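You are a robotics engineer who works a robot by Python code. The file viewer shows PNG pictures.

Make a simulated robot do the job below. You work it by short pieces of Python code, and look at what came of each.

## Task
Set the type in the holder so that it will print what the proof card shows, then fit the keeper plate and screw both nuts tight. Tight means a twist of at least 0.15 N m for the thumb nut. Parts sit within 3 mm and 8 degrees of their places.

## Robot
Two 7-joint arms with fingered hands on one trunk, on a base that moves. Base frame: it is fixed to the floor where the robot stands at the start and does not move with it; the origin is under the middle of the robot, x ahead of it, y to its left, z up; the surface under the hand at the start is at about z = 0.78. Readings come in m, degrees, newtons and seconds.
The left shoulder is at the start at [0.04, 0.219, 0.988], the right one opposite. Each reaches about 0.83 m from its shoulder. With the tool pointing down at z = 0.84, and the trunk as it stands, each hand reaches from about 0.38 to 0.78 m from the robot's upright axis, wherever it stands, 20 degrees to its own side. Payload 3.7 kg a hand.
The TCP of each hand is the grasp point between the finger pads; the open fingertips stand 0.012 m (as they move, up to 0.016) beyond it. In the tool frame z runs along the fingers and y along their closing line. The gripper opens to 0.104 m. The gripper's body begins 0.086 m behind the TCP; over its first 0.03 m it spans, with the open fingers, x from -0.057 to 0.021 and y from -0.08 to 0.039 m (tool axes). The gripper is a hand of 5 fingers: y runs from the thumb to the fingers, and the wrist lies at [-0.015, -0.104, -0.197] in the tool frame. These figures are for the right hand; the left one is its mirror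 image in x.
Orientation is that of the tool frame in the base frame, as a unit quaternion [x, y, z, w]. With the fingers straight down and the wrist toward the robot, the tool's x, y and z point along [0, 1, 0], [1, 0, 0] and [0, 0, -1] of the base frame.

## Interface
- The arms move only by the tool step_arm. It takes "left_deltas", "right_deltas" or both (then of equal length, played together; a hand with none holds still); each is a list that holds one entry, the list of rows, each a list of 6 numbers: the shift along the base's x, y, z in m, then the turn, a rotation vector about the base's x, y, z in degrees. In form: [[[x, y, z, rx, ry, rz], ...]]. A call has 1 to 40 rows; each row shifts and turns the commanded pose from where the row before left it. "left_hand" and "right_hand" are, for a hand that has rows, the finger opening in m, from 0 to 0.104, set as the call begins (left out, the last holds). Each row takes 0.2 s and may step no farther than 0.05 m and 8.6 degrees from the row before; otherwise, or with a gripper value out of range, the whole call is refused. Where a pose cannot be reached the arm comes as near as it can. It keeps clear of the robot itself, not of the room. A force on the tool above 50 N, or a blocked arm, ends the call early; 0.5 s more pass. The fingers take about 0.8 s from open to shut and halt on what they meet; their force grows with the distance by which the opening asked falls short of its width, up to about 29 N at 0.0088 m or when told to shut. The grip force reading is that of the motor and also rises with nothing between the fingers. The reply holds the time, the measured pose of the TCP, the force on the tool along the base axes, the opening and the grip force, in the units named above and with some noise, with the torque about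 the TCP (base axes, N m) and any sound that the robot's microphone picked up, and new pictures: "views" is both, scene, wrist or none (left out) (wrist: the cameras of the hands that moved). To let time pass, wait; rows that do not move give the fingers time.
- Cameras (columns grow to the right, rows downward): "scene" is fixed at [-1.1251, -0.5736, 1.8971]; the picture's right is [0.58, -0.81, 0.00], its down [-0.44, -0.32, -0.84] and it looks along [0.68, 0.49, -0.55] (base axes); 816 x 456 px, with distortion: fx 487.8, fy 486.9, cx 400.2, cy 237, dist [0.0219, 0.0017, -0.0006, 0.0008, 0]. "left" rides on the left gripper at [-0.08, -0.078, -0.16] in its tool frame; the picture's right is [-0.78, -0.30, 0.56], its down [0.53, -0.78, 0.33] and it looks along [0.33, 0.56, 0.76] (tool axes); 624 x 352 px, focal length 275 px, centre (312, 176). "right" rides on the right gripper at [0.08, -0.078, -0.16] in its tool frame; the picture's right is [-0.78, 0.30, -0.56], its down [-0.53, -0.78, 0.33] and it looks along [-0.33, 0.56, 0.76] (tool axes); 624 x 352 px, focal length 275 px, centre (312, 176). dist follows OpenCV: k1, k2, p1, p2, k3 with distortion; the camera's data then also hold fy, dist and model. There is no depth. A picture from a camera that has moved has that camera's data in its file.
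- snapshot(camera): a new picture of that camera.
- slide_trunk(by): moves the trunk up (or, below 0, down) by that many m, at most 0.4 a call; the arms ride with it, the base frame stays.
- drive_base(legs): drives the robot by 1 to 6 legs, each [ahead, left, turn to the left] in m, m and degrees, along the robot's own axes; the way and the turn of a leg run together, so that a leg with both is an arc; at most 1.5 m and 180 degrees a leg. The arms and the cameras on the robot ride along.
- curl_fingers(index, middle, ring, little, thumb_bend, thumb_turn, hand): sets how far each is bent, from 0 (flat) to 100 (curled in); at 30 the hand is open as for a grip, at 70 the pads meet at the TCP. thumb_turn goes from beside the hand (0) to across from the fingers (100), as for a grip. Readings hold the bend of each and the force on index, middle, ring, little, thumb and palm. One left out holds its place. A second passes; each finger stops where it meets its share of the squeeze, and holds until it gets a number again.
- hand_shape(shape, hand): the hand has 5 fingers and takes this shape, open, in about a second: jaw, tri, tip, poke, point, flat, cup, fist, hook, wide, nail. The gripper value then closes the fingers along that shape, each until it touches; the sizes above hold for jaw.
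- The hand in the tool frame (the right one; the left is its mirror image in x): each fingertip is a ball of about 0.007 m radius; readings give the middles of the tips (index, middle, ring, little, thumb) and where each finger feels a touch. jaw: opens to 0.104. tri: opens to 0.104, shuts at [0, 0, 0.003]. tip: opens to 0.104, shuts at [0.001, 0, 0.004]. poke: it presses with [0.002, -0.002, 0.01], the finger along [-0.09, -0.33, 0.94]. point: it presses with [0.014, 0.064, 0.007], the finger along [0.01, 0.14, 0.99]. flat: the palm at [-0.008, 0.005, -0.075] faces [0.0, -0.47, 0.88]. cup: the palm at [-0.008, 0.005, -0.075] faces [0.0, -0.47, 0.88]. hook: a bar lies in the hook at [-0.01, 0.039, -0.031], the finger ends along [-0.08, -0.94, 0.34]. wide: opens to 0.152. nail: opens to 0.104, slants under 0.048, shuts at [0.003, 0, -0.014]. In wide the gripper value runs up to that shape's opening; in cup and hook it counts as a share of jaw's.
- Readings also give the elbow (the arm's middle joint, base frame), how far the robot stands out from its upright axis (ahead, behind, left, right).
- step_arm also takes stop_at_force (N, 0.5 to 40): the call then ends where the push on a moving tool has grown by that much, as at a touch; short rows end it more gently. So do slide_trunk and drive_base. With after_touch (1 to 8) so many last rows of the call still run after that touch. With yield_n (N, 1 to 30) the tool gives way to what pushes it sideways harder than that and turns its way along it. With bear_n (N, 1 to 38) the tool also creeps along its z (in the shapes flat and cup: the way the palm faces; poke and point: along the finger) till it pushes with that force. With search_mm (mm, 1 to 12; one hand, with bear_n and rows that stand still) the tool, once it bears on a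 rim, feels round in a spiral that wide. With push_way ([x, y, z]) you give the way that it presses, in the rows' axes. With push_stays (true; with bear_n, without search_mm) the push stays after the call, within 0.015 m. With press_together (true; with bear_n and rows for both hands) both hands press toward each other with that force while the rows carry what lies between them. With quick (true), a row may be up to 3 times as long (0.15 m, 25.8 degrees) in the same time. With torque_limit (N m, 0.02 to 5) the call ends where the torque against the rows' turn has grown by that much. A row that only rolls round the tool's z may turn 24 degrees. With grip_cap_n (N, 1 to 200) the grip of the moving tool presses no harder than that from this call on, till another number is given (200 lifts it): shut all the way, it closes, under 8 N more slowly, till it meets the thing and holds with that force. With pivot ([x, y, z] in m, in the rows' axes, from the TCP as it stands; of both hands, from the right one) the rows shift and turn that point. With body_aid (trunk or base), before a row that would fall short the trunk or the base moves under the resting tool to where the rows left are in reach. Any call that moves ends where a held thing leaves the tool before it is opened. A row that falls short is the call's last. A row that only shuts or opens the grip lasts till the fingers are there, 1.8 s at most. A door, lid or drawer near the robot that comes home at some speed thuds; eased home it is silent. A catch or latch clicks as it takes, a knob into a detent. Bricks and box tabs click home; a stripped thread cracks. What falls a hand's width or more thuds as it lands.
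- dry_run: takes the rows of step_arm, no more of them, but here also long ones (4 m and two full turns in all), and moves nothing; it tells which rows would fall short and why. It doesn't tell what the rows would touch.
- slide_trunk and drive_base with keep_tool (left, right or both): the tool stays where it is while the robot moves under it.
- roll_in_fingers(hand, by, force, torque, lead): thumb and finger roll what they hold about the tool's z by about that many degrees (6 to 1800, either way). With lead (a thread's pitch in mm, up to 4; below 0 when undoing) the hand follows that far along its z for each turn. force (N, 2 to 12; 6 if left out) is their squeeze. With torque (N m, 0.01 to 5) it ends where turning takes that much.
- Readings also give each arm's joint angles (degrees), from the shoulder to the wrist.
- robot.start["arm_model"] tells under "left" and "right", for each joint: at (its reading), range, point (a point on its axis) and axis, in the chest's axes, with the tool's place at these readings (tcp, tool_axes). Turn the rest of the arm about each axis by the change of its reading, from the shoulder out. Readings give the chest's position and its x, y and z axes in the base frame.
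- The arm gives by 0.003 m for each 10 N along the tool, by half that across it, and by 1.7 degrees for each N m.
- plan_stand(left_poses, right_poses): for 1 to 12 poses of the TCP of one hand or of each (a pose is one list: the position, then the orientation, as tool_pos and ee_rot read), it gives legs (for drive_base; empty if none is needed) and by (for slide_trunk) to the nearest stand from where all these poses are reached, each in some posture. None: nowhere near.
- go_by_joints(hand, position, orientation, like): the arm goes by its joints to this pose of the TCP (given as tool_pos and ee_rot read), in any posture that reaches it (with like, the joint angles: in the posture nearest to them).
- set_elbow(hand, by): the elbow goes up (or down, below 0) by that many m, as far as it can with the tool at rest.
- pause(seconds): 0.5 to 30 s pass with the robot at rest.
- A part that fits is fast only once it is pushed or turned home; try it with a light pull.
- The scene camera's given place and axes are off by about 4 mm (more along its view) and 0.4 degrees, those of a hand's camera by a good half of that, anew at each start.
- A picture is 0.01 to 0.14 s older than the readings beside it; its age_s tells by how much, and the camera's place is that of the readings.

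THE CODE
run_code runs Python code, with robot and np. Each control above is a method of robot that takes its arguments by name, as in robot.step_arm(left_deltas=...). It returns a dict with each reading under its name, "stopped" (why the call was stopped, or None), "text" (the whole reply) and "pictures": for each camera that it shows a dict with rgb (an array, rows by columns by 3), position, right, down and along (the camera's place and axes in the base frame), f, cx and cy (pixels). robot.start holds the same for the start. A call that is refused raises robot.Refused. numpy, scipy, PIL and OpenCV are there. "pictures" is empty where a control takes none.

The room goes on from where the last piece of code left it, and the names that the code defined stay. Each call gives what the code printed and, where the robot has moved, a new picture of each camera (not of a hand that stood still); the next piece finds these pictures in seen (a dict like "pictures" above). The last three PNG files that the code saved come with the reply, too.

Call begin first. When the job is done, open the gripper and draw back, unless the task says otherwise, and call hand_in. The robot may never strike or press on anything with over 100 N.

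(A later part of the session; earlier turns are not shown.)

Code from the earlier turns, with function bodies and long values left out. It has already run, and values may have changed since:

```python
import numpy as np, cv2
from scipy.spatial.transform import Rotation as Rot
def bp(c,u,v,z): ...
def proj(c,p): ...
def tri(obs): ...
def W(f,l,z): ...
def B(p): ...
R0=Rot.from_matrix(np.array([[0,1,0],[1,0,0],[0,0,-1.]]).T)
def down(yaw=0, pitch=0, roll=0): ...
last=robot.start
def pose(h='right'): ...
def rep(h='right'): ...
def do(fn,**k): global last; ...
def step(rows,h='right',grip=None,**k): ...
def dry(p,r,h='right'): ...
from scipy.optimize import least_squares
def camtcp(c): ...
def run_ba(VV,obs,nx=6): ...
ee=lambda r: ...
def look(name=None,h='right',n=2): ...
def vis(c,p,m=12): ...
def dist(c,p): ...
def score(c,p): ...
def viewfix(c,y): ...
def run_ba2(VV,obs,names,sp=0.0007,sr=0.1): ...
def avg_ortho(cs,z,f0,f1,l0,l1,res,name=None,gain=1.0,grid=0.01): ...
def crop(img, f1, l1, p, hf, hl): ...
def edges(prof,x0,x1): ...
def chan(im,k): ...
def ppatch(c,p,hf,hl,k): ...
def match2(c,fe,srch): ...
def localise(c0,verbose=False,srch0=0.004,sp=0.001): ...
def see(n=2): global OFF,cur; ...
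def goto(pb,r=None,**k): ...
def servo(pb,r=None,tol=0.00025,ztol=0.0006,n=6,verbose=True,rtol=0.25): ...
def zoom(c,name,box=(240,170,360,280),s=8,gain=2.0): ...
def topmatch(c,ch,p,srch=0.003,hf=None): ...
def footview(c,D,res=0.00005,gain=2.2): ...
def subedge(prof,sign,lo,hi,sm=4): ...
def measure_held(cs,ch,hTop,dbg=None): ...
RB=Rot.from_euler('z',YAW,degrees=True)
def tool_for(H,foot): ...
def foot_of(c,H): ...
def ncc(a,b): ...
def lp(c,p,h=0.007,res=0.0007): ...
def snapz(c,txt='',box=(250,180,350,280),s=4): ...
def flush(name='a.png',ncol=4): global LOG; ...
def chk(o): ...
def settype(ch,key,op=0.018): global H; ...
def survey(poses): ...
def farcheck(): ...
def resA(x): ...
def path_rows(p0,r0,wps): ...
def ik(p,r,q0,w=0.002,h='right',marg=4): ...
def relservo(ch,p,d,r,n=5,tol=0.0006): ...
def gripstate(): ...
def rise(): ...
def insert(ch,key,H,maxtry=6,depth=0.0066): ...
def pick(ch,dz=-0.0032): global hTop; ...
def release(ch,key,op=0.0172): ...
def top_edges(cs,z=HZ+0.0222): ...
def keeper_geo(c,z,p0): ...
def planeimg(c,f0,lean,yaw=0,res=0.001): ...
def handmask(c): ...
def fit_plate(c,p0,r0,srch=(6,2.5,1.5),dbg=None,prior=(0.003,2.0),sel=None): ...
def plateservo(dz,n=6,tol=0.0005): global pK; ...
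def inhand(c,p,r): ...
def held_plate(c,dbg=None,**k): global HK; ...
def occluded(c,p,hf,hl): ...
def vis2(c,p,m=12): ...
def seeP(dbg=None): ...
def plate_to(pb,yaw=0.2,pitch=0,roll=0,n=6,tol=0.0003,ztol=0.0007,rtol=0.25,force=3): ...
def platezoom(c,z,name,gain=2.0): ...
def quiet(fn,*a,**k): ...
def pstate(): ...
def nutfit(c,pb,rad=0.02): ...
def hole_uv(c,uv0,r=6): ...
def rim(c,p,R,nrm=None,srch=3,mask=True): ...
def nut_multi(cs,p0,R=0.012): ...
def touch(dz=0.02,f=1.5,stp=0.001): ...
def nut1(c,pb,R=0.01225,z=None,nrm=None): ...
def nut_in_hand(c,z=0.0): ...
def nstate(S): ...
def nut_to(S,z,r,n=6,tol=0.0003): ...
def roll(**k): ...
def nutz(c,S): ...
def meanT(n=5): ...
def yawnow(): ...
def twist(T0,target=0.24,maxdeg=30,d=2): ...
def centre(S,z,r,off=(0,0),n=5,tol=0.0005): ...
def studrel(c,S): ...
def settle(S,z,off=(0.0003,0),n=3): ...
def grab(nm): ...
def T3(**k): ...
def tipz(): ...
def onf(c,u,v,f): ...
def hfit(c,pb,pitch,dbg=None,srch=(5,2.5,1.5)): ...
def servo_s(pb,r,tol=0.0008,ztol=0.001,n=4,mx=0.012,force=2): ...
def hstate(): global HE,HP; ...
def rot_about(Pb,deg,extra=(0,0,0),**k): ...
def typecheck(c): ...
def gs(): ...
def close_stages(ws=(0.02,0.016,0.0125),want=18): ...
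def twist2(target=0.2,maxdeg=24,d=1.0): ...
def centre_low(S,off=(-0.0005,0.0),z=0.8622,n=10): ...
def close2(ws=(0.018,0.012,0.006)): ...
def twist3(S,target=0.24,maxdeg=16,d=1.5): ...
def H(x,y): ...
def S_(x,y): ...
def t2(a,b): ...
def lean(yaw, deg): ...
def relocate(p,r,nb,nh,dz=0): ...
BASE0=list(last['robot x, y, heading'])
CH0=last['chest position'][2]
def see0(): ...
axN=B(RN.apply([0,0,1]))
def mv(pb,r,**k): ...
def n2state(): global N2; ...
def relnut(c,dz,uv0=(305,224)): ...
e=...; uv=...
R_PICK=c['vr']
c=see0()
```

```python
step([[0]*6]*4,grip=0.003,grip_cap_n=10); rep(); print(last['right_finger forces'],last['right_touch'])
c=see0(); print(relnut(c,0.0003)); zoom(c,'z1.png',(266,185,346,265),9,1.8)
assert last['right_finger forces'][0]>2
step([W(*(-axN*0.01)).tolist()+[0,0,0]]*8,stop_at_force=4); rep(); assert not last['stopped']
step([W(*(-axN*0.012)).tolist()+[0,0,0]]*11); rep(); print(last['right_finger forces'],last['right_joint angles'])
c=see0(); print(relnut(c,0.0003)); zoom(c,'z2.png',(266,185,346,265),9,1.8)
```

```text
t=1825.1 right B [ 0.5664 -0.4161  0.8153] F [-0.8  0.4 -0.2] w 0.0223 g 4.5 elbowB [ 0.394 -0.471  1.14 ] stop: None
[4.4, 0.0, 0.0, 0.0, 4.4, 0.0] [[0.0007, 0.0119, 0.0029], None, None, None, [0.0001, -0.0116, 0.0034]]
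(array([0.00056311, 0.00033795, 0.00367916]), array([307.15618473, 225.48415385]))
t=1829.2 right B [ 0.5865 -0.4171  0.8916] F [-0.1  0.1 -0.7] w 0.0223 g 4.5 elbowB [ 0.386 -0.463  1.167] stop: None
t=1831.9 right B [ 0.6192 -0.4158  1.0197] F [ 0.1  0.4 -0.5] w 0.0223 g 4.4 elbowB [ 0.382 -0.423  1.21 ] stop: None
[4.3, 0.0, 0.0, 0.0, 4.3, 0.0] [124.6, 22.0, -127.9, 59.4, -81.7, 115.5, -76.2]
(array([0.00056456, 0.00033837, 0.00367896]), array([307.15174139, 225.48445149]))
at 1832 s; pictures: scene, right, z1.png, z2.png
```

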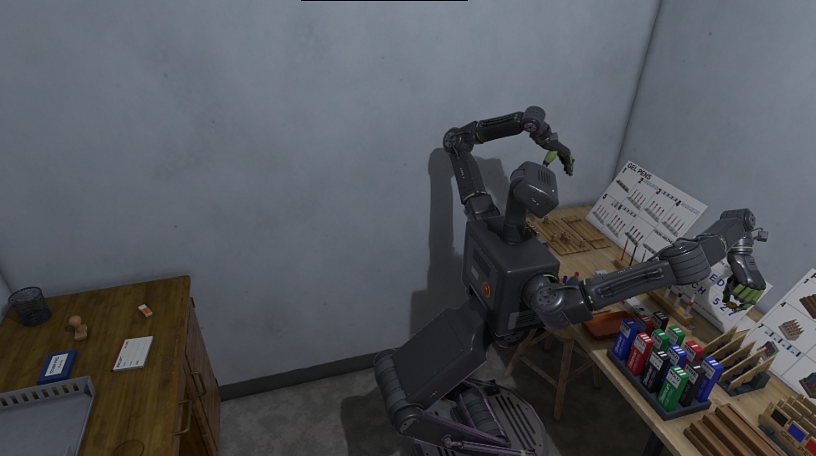

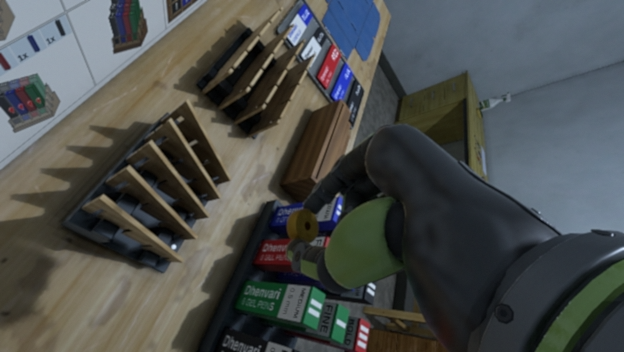

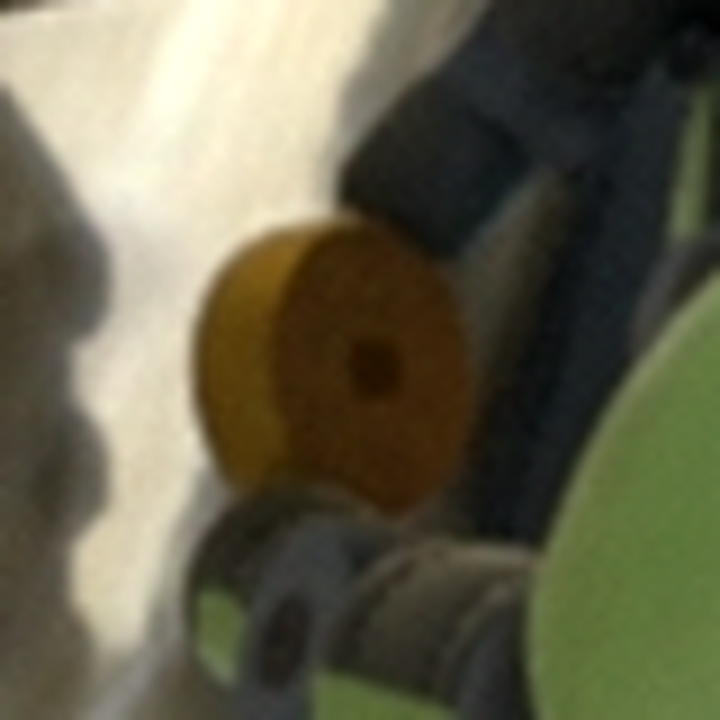

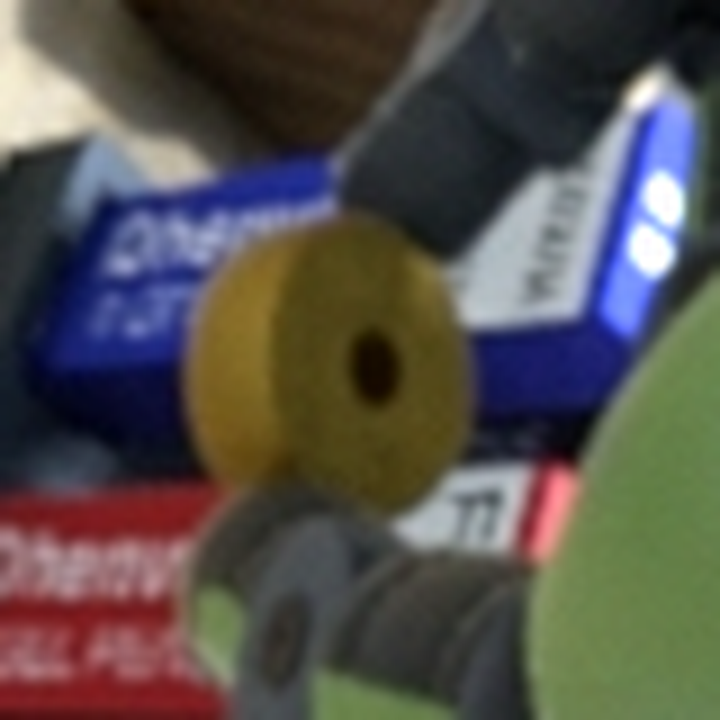

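```python
o=dry(W(0.49,-0.26,1.04),lean(-68,15))
assert 'every row' in o['text']
mv((0.49,-0.26,1.04),lean(-68,15),stp=0.02,astep=4); rep(); print(last['right_joint angles'])
hd=last['robot x, y, heading'][2]
do(robot.drive_base,legs=[[0.0,0.0,BASE0[2]-hd]]); print(last['stopped'],last['robot x, y, heading']); rep(); print(last['right_finger forces'])
assert not last['stopped'] and last['right_finger forces'][0]>2
x_,y_,hd=last['robot x, y, heading']; d=Rot.from_euler('z',-hd,degrees=True).apply([BASE0[0]-x_,BASE0[1]-y_,0])
do(robot.drive_base,legs=[[float(d[0]),float(d[1]),0.0]],stop_at_force=8); print(last['stopped'],last['robot x, y, heading']); rep(); rep('left'); print(last['right_finger forces'],last.get('heard'))
do(robot.slide_trunk,by=CH0-last['chest position'][2]); rep()
c=see(); print(c['n'],c.get('err'),np.round(B(c['vp'])-B(c['tp']),4))
```

```text
every row is in reach
right fingertips at the last pose, as now bent (base frame): [[0.219, -0.525, 1.037], [0.232, -0.508, 1.097], [0.219, -0.501, 1.108], [0.21, -0.497, 1.115], [0.228, -0.491, 1.038]]
t=1835.8 right B [ 0.4911 -0.2592  1.041 ] F [ 0.5  0.2 -0.5] w 0.0221 g 4.2 elbowB [ 0.325 -0.387  1.292] stop: None
[143.5, 15.3, -123.6, 96.4, -61.4, 109.1, -59.6]
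None [0.0101, -0.134, -0.2]
t=1837.8 right B [0.5028 0.0222 1.0402] F [ 0.2  0.2 -0.3] w 0.0222 g 4.4 elbowB [ 0.453 -0.182  1.29 ] stop: None
[4.2, 0.0, 0.1, 0.0, 4.2, 0.1]
None [0.0873, -0.0395, -0.1]
t=1841.3 right B [0.5026 0.146  1.0407] F [0.2 0.3 0.3] w 0.0183 g 4.3 elbowB [ 0.452 -0.057  1.289] stop: None
t=1841.3 left B [0.1712 0.4089 1.1773] F [ 0.2 -0.2  0.2] w 0.1036 g 0.1 elbowB [-0.175  0.415  1.236] stop: None
[4.2, 0.0, 0.0, 0.0, 4.2, 0.0] None
t=1842.6 right B [0.5024 0.1465 0.9836] F [ 0.1 -0.8 -0.6] w 0.0183 g 4.4 elbowB [ 0.454 -0.056  1.233] stop: None
2 0.07533898414589282 [ 0.0029 -0.0037 -0.0031]
at 1843 s; pictures: scene, right, left
```

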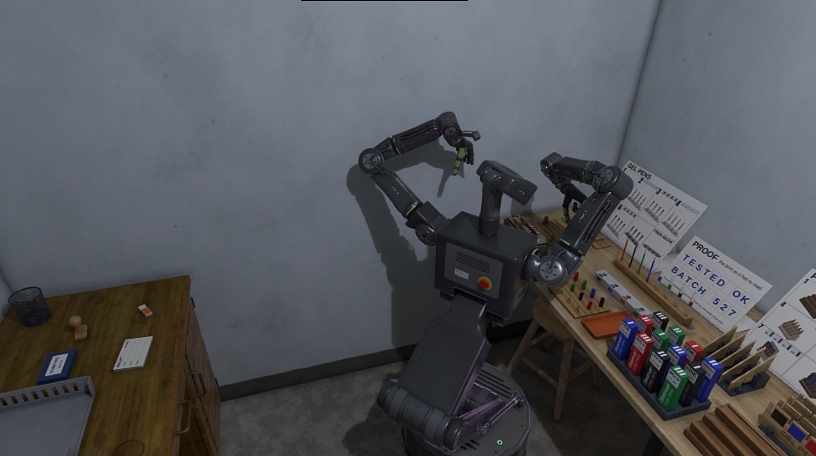

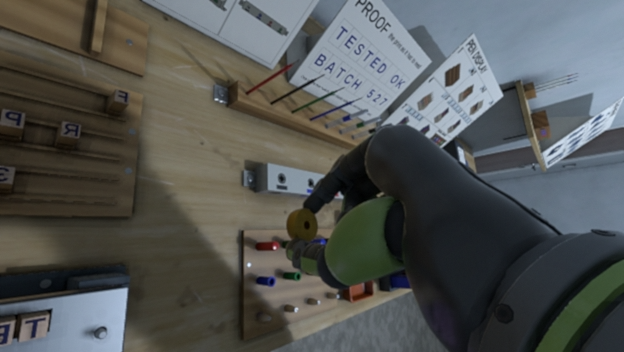

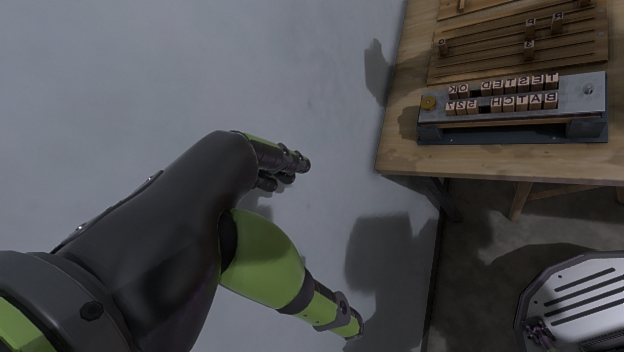

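```python
R2=lean(0,15)
o=dry(W(0.44,0.20,0.905),R2); assert 'every row' in o['text']
goto((0.45,0.19,0.91),R2,stp=0.015,astep=4); rep(); print(last['right_joint angles'])
ca=see(); print(ca['n'],ca.get('err'),np.round(B(ca['vp'])-B(ca['tp']),4)); typecheck(ca)
goto((0.4355,0.225,0.898),R2,stp=0.015,stop_at_force=3); 
cb=see(); print(cb['n'],cb.get('err'),np.round(B(cb['vp'])-B(cb['tp']),4))
for nm,cc in (('z1.png',ca),('z2.png',cb)):
    uv=proj(cc,W(0.4355,0.2313,0.86)); print(uv,proj(cc,W(0.4355,0.2313,0.8498))); zoom(cc,nm,(int(uv[0])-30,int(uv[1])-30,int(uv[0])+30,int(uv[1])+30),12,1.5)
zoom(cb,'z3.png',(266,185,346,265),9,1.8)
```

```text
every row is in reach
right fingertips at the last pose, as now bent (base frame): [[0.482, -0.128, 0.901], [0.471, -0.109, 0.961], [0.46, -0.119, 0.972], [0.453, -0.125, 0.98], [0.454, -0.107, 0.902]]
t=1845.2 right B [0.4498 0.1889 0.9112] F [0.9 0.5 0.1] w 0.0183 g 4.4 elbowB [ 0.455 -0.021  1.22 ] stop: None
[138.4, 10.8, -116.9, 111.5, -73.2, 94.2, -63.6]
15 0.6047053208251912 [ 0.0015 -0.0017 -0.0007]
{'p00': ([-0.1, 0.1], 0.79), 'p01': ([0.2, -0.1], 0.86), 'p02': ([0.0, -0.3], 0.93), 'p03': ([0.2, -0.3], 0.98), 'p04': ([0.3, -0.3], 0.95), 'p05': ([0.3, -0.0], 0.92), 'p10': ([-0.2, 0.1], 0.94), 'p11': None, 'p12': ([-0.5, 0.3], 0.95), 'p13': ([0.1, 0.5], 0.78), 'p14': ([-0.3, 0.1], 0.94)}
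20 0.42684496821230533 [ 0.0029 -0.0019 -0.0012]
[210.39477297 216.92783727] [203.4328296  218.04337452]
[268.01359777 222.09894765] [260.02337632 222.94489328]
at 1848 s; pictures: scene, right, z1.png, z2.png, z3.png
```

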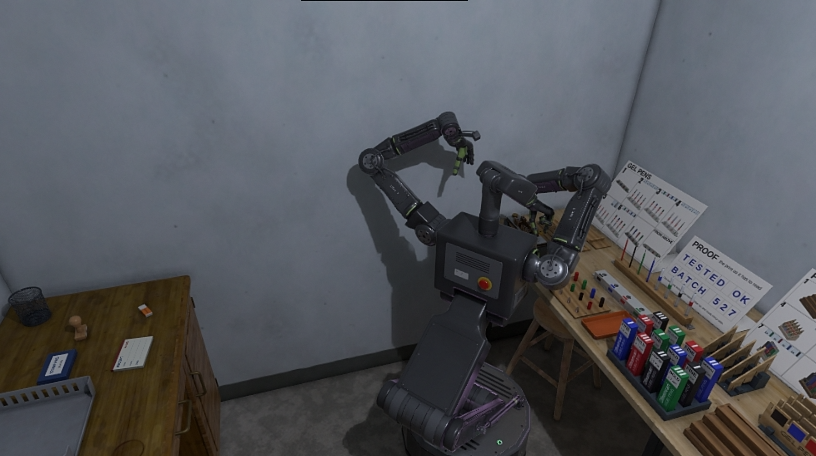

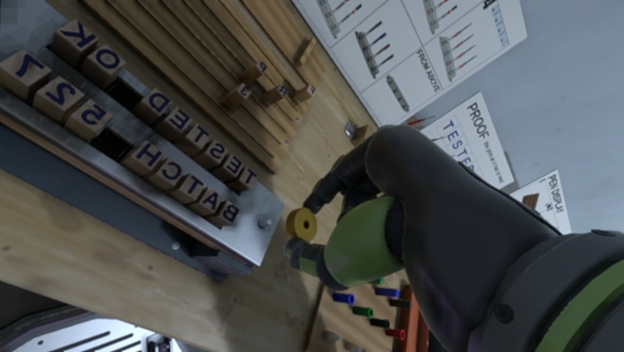

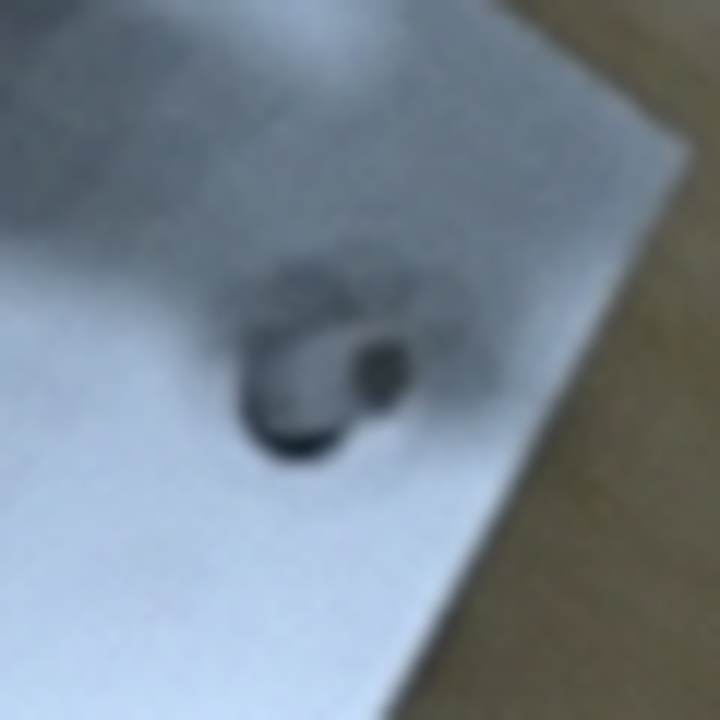

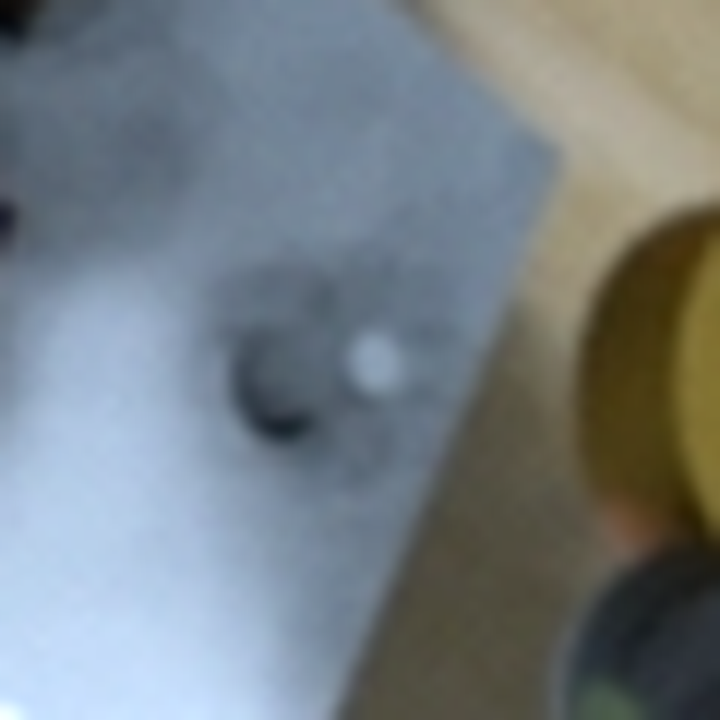

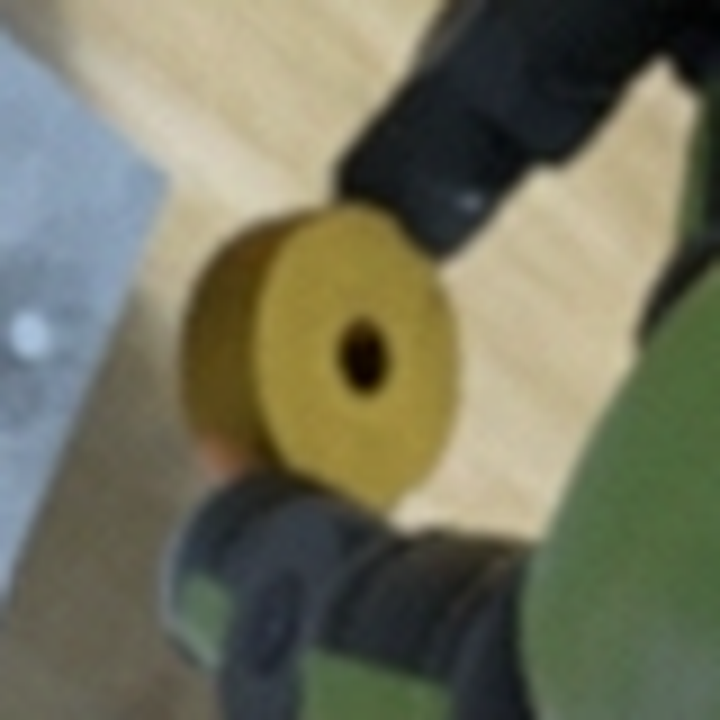

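```python
pa=B(bp(ca,211.3,216.5,0.86)); pb=B(bp(cb,268.75,221.5,0.86)); print(pa,pb)
SR=(pa+pb)/2; print(SR)
def nstate(S):
    c=see(); uv=hole_uv(c,(306,224),r=4); pn=B(bp(c,*uv,c['vp'][2]+0.0002)); e=pn-S
    print(' nut',np.round(e[:2]*1000,1),'top z %.4f'%pn[2],'uv',np.round(uv,1),'F',np.round(B(last['right_mean force']),1),'n',c['n'],'ff',last['right_finger forces'][0],last['right_finger forces'][4]); return c,e,pn
c=nut_to(SR,0.8765,R2,n=8)
zoom(c,'z1.png',(256,180,356,270),9,1.8)
```

```text
[0.4361082  0.23087114 0.86      ] [0.4363146  0.23089628 0.86      ]
[0.4362114  0.23088371 0.86      ]
 nut [-2.5 -5. ] top z 0.8978 uv [306.4 224.5] F [ 0.6  0.3 -0.4] n 20 ff 4.0 4.0
 nut [1.2 0.3] top z 0.8857 uv [306.7 224.6] F [-0.4  0.2 -0.2] n 20 ff 4.0 4.0
 nut [-0.7 -0.9] top z 0.8755 uv [306.7 224.6] F [-0.1  0.4 -0.3] n 19 ff 4.0 4.1
 nut [0.4 0.9] top z 0.8771 uv [306.7 224.6] F [ 0.  -0.3 -0.3] n 19 ff 4.0 4.0
 nut [-0.3  0.7] top z 0.8764 uv [306.8 224.6] F [-0.2 -0.2  0.1] n 19 ff 3.9 4.0
 nut [-0.3  0.7] top z 0.8764 uv [306.8 224.6] F [-0.5  0.  -0.4] n 19 ff 4.0 4.0
 nut [-0.1  0.3] top z 0.8768 uv [306.8 224.6] F [-0.  -0.2 -0.2] n 19 ff 3.9 3.9
at 1855 s; pictures: scene, right, z1.png
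```

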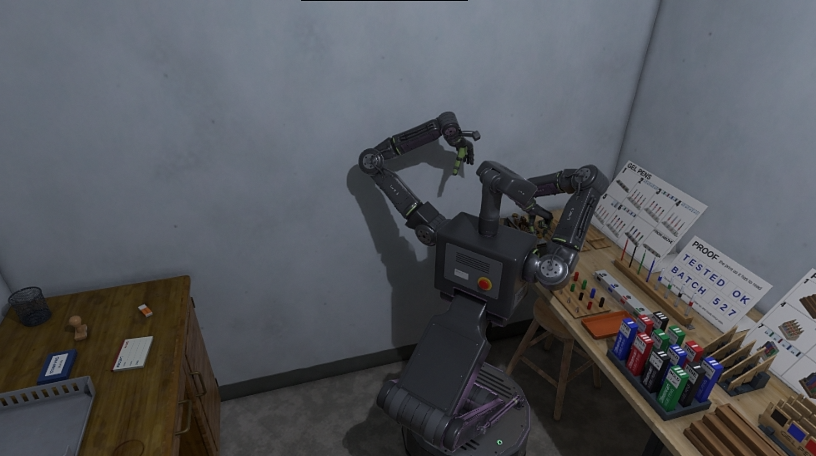

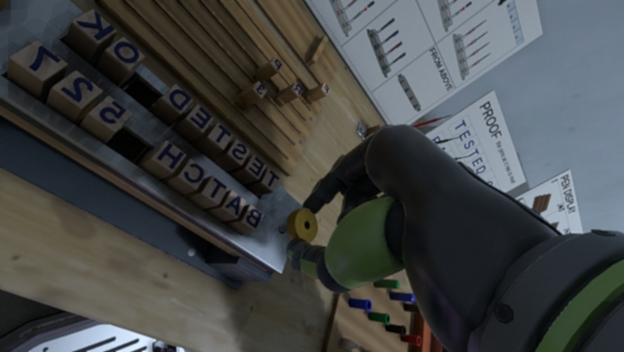

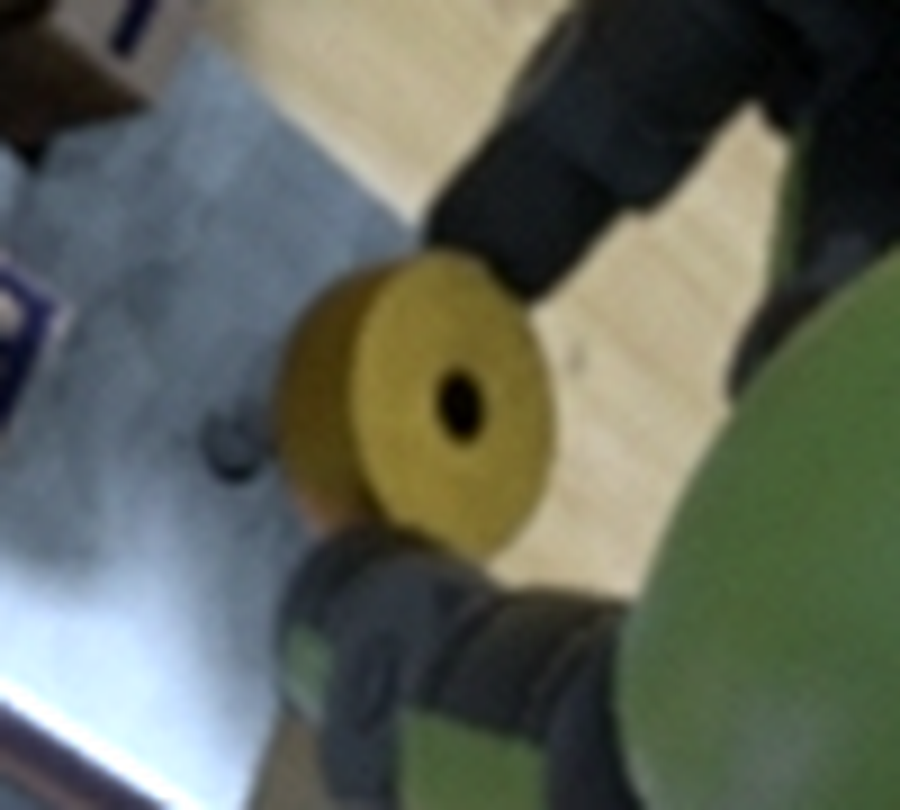

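```python
def nut_tilt(c,p0,R=0.012):
    G=cv2.GaussianBlur(c['rgb'][...,1].astype(np.float32)-c['rgb'][...,2]*1.15,(0,0),0.5)
    a=np.radians(np.arange(0,360,6)); D=np.c_[np.cos(a),np.sin(a),0*a]; x=np.r_[0,0,0,0,R]
    def P(x,D,dr=0): return p0+np.r_[x[:2],0]+(x[4]+dr)*Rot.from_rotvec(W(x[2],x[3],0)).apply(D)
    for srch in (3,2,1.5):
        uv=proj(c,P(x,D)); nn=proj(c,P(x,D,0.001))-uv; nn/=np.linalg.norm(nn,axis=1)[:,None]; ts=np.arange(-srch,srch+.01,0.25); I=[];Q=[]
        for i in range(len(a)):
            if uv[i,1]>238.5: continue
            pts=uv[i]+ts[:,None]*nn[i]; pr=cv2.remap(G,pts[None,:,0].astype(np.float32),pts[None,:,1].astype(np.float32),cv2.INTER_CUBIC)[0]; g=-np.gradient(pr,0.25); k=int(np.argmax(g))
            if g[k]<3 or k<2 or k>len(ts)-3: continue
            w=np.clip(g-0.5*g[k],0,None)*(np.abs(ts-ts[k])<1.3); I.append(i);Q.append(uv[i]+nn[i]*(w*ts).sum()/w.sum())
        Q=np.array(Q); s=least_squares(lambda x:((proj(c,P(x,D[I]))-Q)*nn[I]).sum(1),x,loss='soft_l1',f_scale=0.2,x_scale=[.001,.001,.05,.05,.001]); x=s.x
    print('centre off',np.round(B(np.r_[x[:2],0])*1000,1),'tilt about f,l',np.round(np.degrees(x[2:4]),1),'R',round(x[4],4),len(I),np.median(np.abs(s.fun)).round(2)); return x
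for cc in (ca,cb,c):
    uv=hole_uv(cc,(306,224),r=4); x=nut_tilt(cc,bp(cc,*uv,cc['vp'][2]+0.0002))
print((RB.inv()*c['vr']*R0.inv()).as_euler('ZYX',degrees=True),(RB.inv()*R_PICK*R0.inv()).as_euler('ZYX',degrees=True))
```

```text
centre off [-0.4  0.9  0. ] tilt about f,l [-3.8  0.8] R 0.0117 39 0.16
centre off [-0.1  0.9  0. ] tilt about f,l [-4.1  2.6] R 0.0117 43 0.22
centre off [-0.1  0.6  0. ] tilt about f,l [-2.  4.] R 0.0117 42 0.19
[  0.13717092   0.07368616 -14.8835175 ] [-89.7424803   -0.25689505 -15.09978699]
at 1855 s; pictures: none, as the robot has not moved
```

```python
for i in range(16):
    c,e,pn=nstate(SR); Fm=B(last['right_mean force'])
    if Fm[2]>0.7 or pn[2]<0.8635: break
    cor=np.clip(-0.6*e[:2],-0.0005,0.0005)
    step([W(cor[0],cor[1],-0.001).tolist()+[0,0,0]],stop_at_force=1.5)
    if last['stopped']: print('stop'); c,e,pn=nstate(SR); break
print(last.get('heard'))
zoom(c,'z1.png',(256,180,356,270),9,1.8)
```

```text
nut [-0.1  0.3] top z 0.8767 uv [306.7 224.6] F [ 0.3  0.  -0.1] n 19 ff 4.0 4.0
 nut [-0.  -1.1] top z 0.8759 uv [306.8 224.5] F [ 0.1 -0.3 -0.2] n 19 ff 3.9 3.9
 nut [-0.2 -0.6] top z 0.8746 uv [306.7 224.6] F [ 0.1 -0.2 -0.3] n 19 ff 4.0 4.0
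 nut [ 0.3 -0.1] top z 0.8738 uv [306.8 224.6] F [ 0.1  0.1 -0.2] n 19 ff 4.1 4.1
 nut [0.2 0.3] top z 0.8724 uv [306.7 224.6] F [-0.   0.1 -0.1] n 19 ff 4.1 4.0
 nut [ 0.3 -0.2] top z 0.8718 uv [306.8 224.7] F [ 0.2 -0.5 -0.1] n 19 ff 4.0 4.1
 nut [-0.3 -0.3] top z 0.8709 uv [306.8 224.6] F [-0.1  0.1 -0. ] n 19 ff 4.1 3.9
 nut [-0.1 -0.8] top z 0.8703 uv [306.9 224.7] F [-0.3  0.4 -0.8] n 19 ff 4.0 4.1
 nut [ 0.4 -0.2] top z 0.8696 uv [306.8 224.8] F [-0.2  0.5 -0.3] n 19 ff 3.8 4.1
 nut [0.2 0.3] top z 0.8681 uv [306.7 224.7] F [ 0.3 -0.  -0.1] n 19 ff 4.0 4.1
 nut [0.2 0.8] top z 0.8674 uv [306.6 225.1] F [-0.4 -0.3 -0.6] n 18 ff 3.9 4.4
stop
 nut [-0.9  1.1] top z 0.8666 uv [305.6 225. ] F [ 0.5  1.  -1.4] n 19 ff 4.4 3.8
None
at 1868 s; pictures: scene, right, z1.png
```

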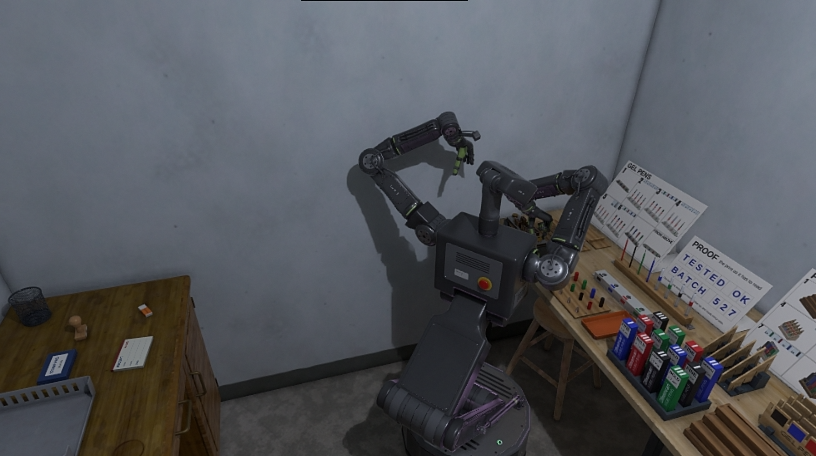

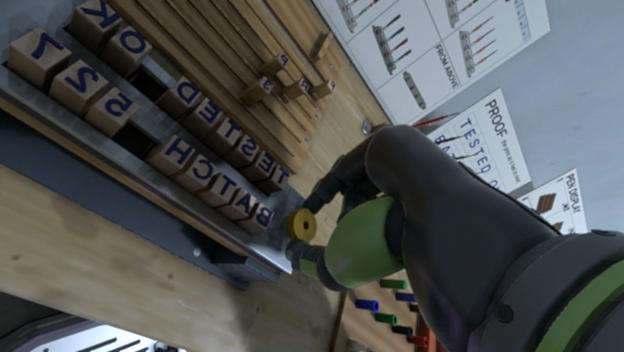

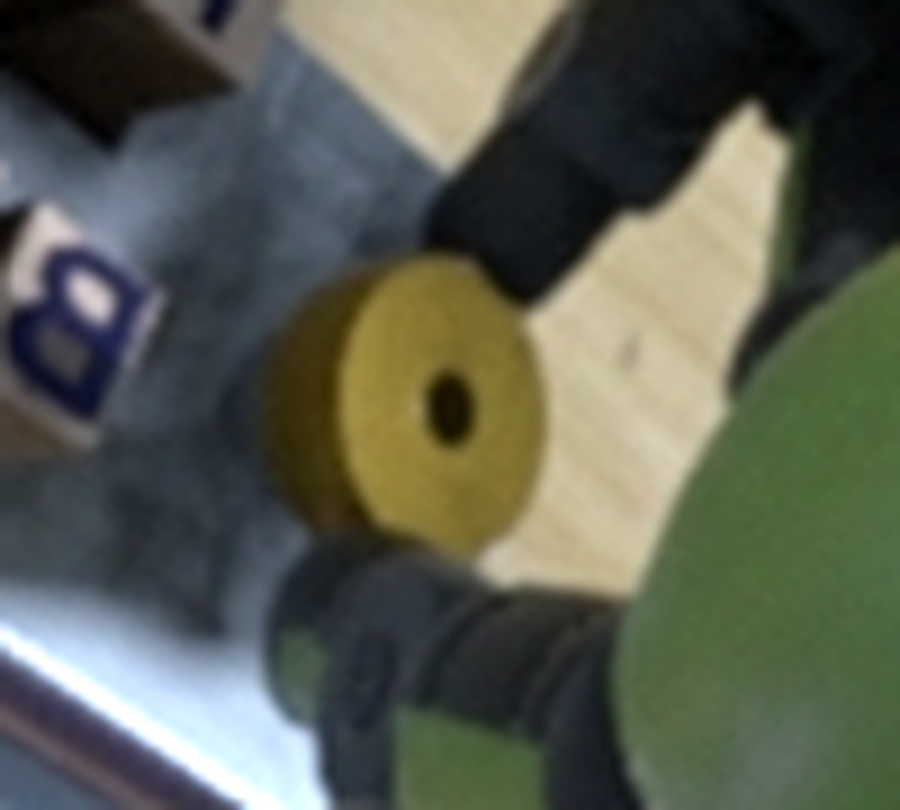

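```python
step([[0]*6]*4,grip=0.036); rep(); print(last['right_finger forces'])
step([[0,0,0.004,0,0,0]]*4,stop_at_force=3)
R3=down(0)
goto((SR[0],SR[1],0.884),R3,stop_at_force=3); rep(); print(last['right_joint angles'],last["right joints allow a turn about the tool's z of"])
c=centre(SR,0.875,R3,n=3); print(nutz(c,SR))
c=centre(SR,0.8655,R3,n=4); print(nutz(c,SR))
zoom(c,'z1.png',(256,180,356,270),9,1.8)
```

```text
t=1870.2 right B [0.434  0.2327 0.8666] F [ 0.1 -0.3  0.8] w 0.0356 g 0.0 elbowB [0.444 0.034 1.196] stop: None
[0.0, 0.0, 0.0, 0.1, 0.0, 0.0]
t=1872.2 right B [0.4351 0.2322 0.8829] F [-1.6 -0.6 -0.7] w 0.0356 g 0.0 elbowB [ 0.456 -0.013  1.211] stop: None
[136.0, 9.7, -116.4, 115.3, -81.4, 84.0, -48.7] [260.0, -100.0]
  centre [-1.3 -0.4 -7.7] [ 0.6 -0.4 -0.1] 22
  centre [-0.6 -0.5 -0.1] [ 0.2  0.2 -0.1] 23
  centre [ 0.2 -0.2  0.5] [ 0.2  0.2 -0.1] 23
(np.float64(0.8655475840082156), array([0.08369194, 0.22580348]))
  centre [ 0.2 -0.2 -9. ] [ 0.2  0.2 -0.1] 23
  centre [ 0.3 -0.2  0.2] [ 0.2  0.2 -0.1] 23
(np.float64(0.8656274436072199), array([-0.00027388, -0.00073941]))
at 1877 s; pictures: scene, right, z1.png
```

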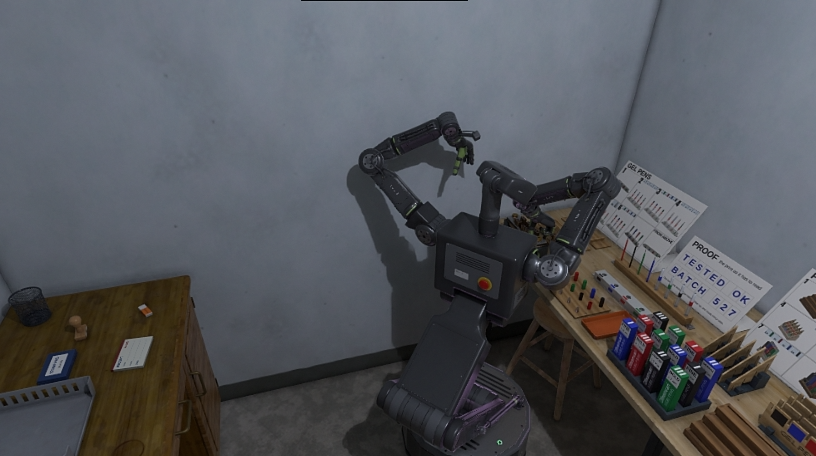

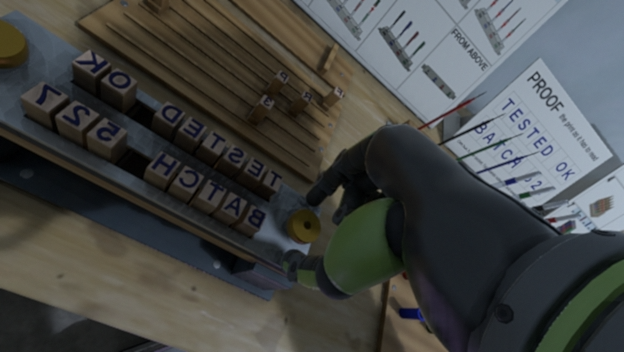

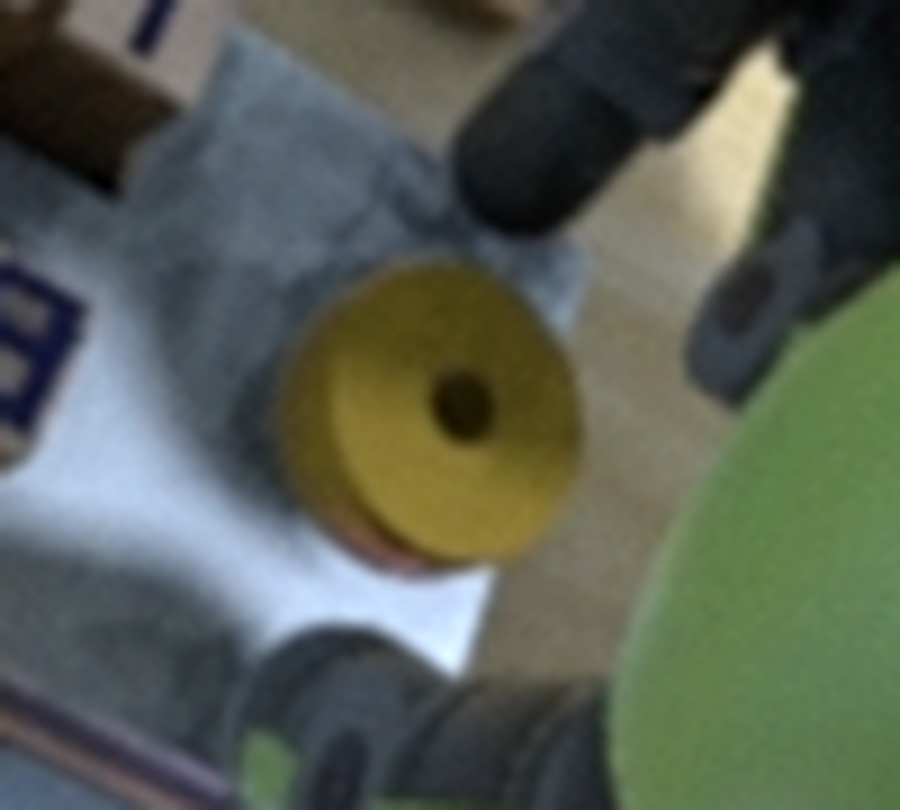

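```python
o=roll(by=900,force=5,lead=1.0,torque=0.08)
c=see(); print(B(c['vp']),nutz(c,SR)); HP,HE=hfit(c,(0.4355,0.3275,0.8495),-1)
zoom(c,'z1.png',(256,180,356,270),9,1.8)
```

```text
['t: 1920.8', 'right_tool_pos: [0.4853, -0.0857, 0.8633]', 'right_ee_rot: [0.899, 0.437, 0.002, 0.004]', 'right_contact_force: [0.6, 0.4, -0.3]', 'right_mean force: [0.24, -0.18, 0.15]', 'right_torque: [0.0, -0.01, 0.0]', 'right_gripper_width: 0.0223', 'right_grasp_force: 0.1', 'right_finger forces: [0.0, 0.1, 0.1, 0.1, 0.0, 0.0]', 'right_fingertips: [[0.0063, 0.0205, 0.0046], [-0.0082, -0.0027, -0.0489], [-0.0243, -0.0063, -0.0571], [-0.0374, -0.0075, -0.0634], [-0.0082, -0.0196, 0.0033]]', 'right_joint angles: [134.3, 8.7, -117.7, 117.0, -84.0, 82.6, -45.0]', 'fingers rolled: 902.0', 'strokes: 21']
[0.4357431  0.23089466 0.86296129] (np.float64(0.8643023664854711), array([0.15434241, 0.41428537]))
  plate [0.4378 0.3348 0.8434] yaw/pitch/roll [-0.61 -7.19 -2.2 ] n 100 rms 0.30
at 1921 s; pictures: scene, right, z1.png
```

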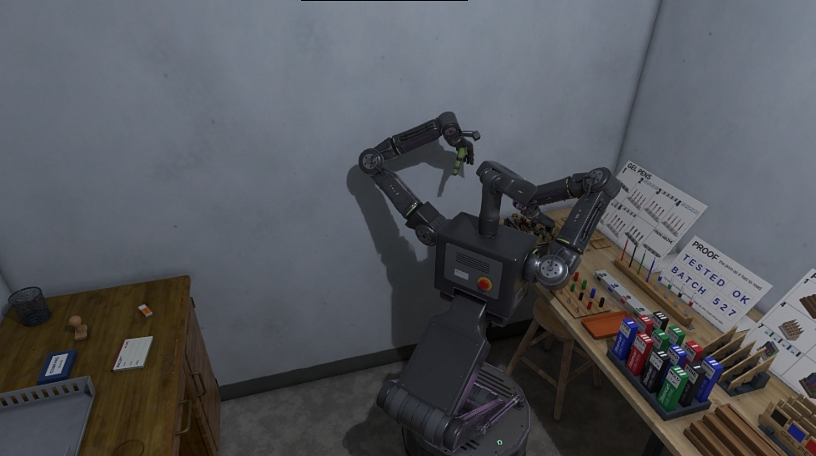

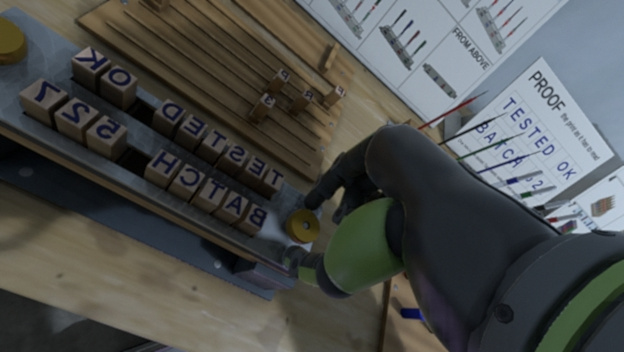

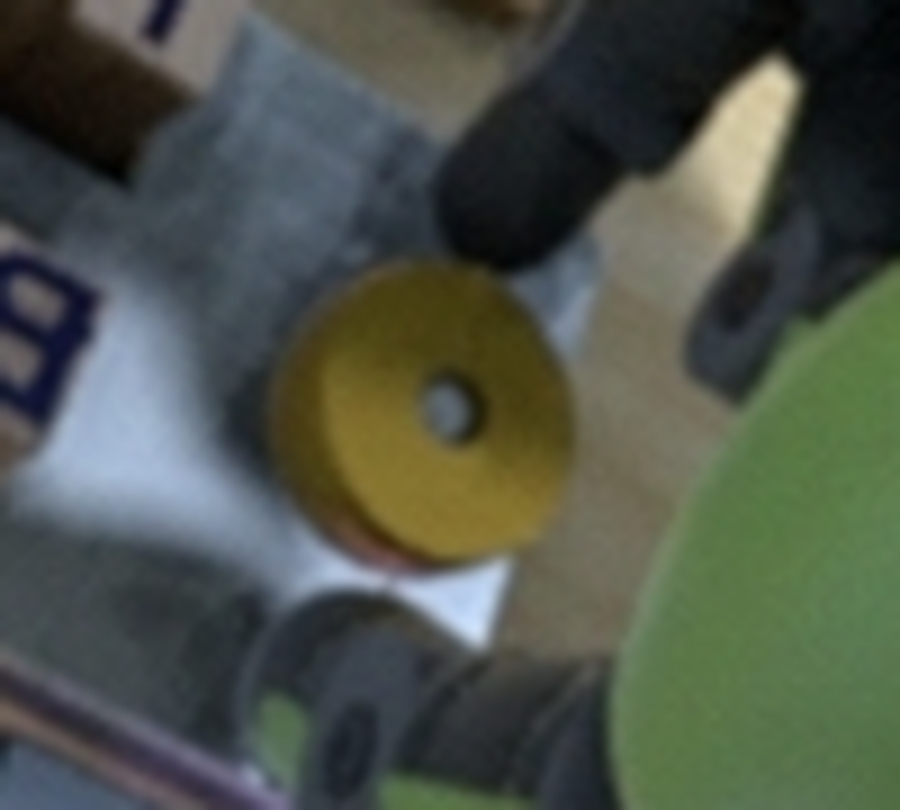

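```python
o=roll(by=540,force=6,lead=0.3,torque=0.08)
c=see(); print(B(c['vp']),studrel(c,SR),yawnow(),c['n']); typecheck(c)
zoom(c,'z1.png',(256,180,356,270),9,1.8)
```

```text
['t: 1955.5', 'right_tool_pos: [0.4833, -0.0883, 0.8626]', 'right_ee_rot: [0.981, 0.193, 0.007, 0.002]', 'right_contact_force: [1.0, -0.3, 0.6]', 'right_mean force: [-0.45, -0.23, 1.23]', 'right_torque: [0.0, 0.0, 0.0]', 'right_gripper_width: 0.0294', 'right_grasp_force: 0.0', 'right_finger forces: [0.7, 0.0, 0.0, 0.0, 0.5, 0.0]', 'right_fingertips: [[0.0001, 0.0197, 0.004], [-0.0097, -0.0022, -0.0588], [-0.0246, -0.0056, -0.0656], [-0.0366, -0.0051, -0.0715], [-0.0018, -0.0241, 0.0024]]', 'right_touch: [[0.0027, 0.022, 0.0128], -, -, -, [0.0025, -0.0268, 0.0122]]', 'right_joint angles: [131.5, 2.5, -118.6, 105.2, -69.7, 92.7, -26.7]', 'fingers rolled: 344.0', 'strokes: 10', 'stopped: the twist at the wrist rose to the torque asked for']
[0.43648459 0.22800772 0.86093665] (array([ 0.00268216, -0.00168693,  0.00097161]), array([0.43634263, 0.23118361, 0.86      ])) -29.542240140806587 16
{'p00': ([-0.3, 0.0], 0.98), 'p01': ([0.4, -0.2], 0.94), 'p02': ([0.1, -0.3], 0.94), 'p03': ([0.2, -0.2], 0.98), 'p04': ([0.3, -0.2], 0.95), 'p05': ([0.3, 0.0], 0.91), 'p07': ([0.3, -0.4], 0.71), 'p10': ([0.0, 0.1], 0.89), 'p11': None, 'p12': ([-0.4, 0.1], 0.97), 'p13': ([-0.1, 0.4], 0.92), 'p14': ([-0.4, 0.1], 0.95), 'p16': ([-0.1, 0.0], 0.89)}
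at 1956 s; pictures: scene, right, z1.png
```

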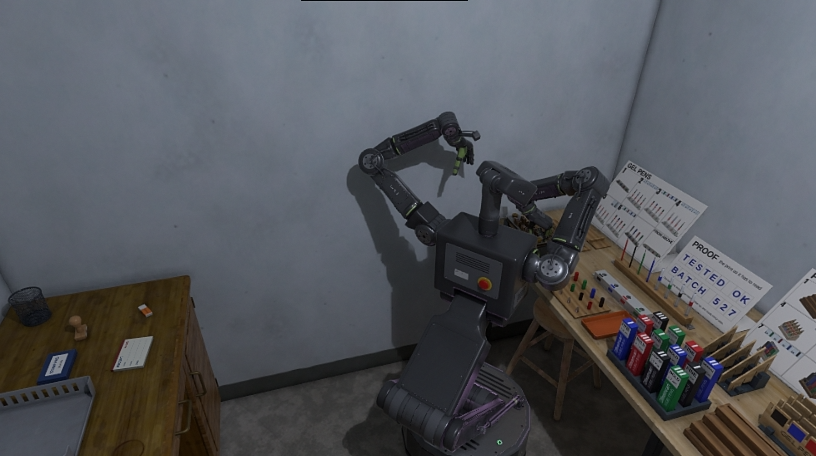

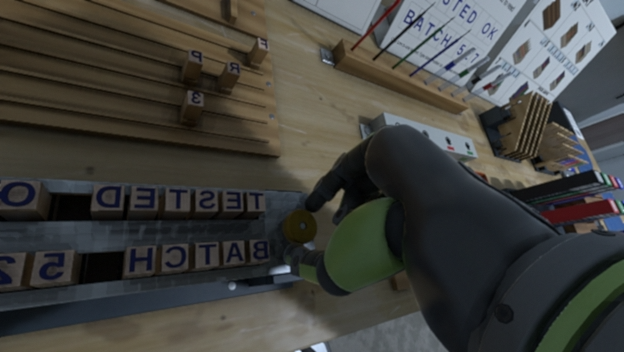

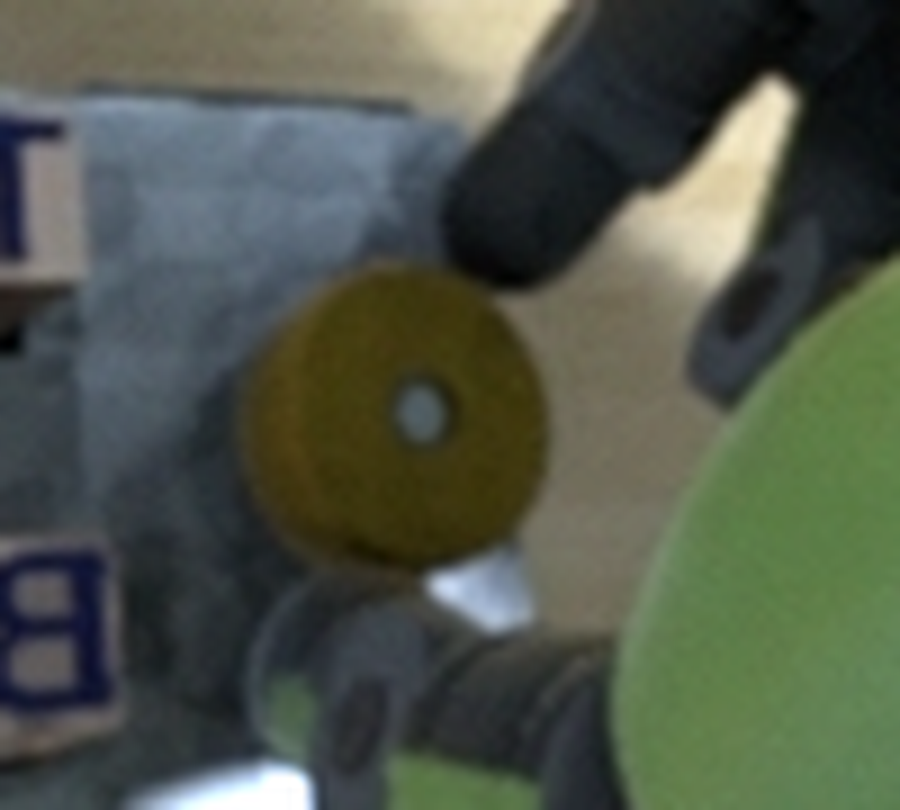

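```python
step([[0,0,0.003,0,0,0]]*2,grip=0.034)
do(robot.hand_shape,shape='tip',hand='right'); step([[0]*6]*2,grip=0.034)
R3=down(15)
goto((SR[0],SR[1],0.869),R3,stop_at_force=3)
c=centre(SR,0.868,R3,n=2)
ok=centre_low(SR,off=(0.0,0.0),z=0.8618,n=8); print(ok)
T0,F0=meanT(10); print('zero',np.round(T0,3),np.round(F0,2),last['right_fingertips'])
c=see(); print(studrel(c,SR)[0])
ok=close2((0.019,0.013,0.008)); print(ok)
c=see(); print(studrel(c,SR)[0]); zoom(c,'z1.png',(256,180,356,270),9,1.8)
```

```text
centre [-0.7 -0.4 -0.1] [0.2 0.1 0. ] 22
  centre [0.6 0.5 0.4] [0.2 0.1 0. ] 22
  rel [0.8 1.  7.6] 22 F [-0.3 -0.2 -0.5]
  rel [0.7 0.4 2.1] 22 F [0. 0. 0.]
  rel [-0.3  0.6  1.5] 21 F [ 0.1 -0.2 -0.4]
  rel [-0.3 -0.6  2. ] 22 F [ 0.2  0.1 -0.1]
  rel [-0.1  0.2  2.3] 22 F [-0.4  0.2 -0.1]
True
zero [0.004 0.006 0.   ] [ 0.1  -0.14 -0.01] [[0.0016, 0.0245, 0.0045], [-0.0084, -0.0047, -0.0467], [-0.0262, -0.0071, -0.0549], [-0.0362, -0.0078, -0.0612], [0.0002, -0.0248, 0.0029]]
[-0.000119    0.0001695   0.00234248]
w 0.0231 ff [7.4, 0.0, 0.0, 0.1, 6.4] T [ 0.016 -0.036  0.035] F [0.4 0.4 0.1] touch [[-0.0007, 0.012, 0.0027], None, None, None, [0.0015, -0.0125, 0.0016]]
w 0.0195 ff [18.8, 0.1, 0.0, 0.0, 19.3] T [-0.014 -0.006  0.045] F [-0.6 -0.6 -0.4] touch [[0.0011, 0.0122, 0.0035], None, None, None, [0.0008, -0.0113, 0.0015]]
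w 0.019 ff [24.3, 0.0, 0.0, 0.0, 24.0] T [-0.004 -0.011  0.095] F [0.  0.2 0.3] touch [[-0.001, 0.012, 0.0025], None, None, None, [0.001, -0.0119, 0.0025]]
True
[-0.00038299 -0.00019062  0.00213399]
at 1977 s; pictures: scene, right, z1.png
```

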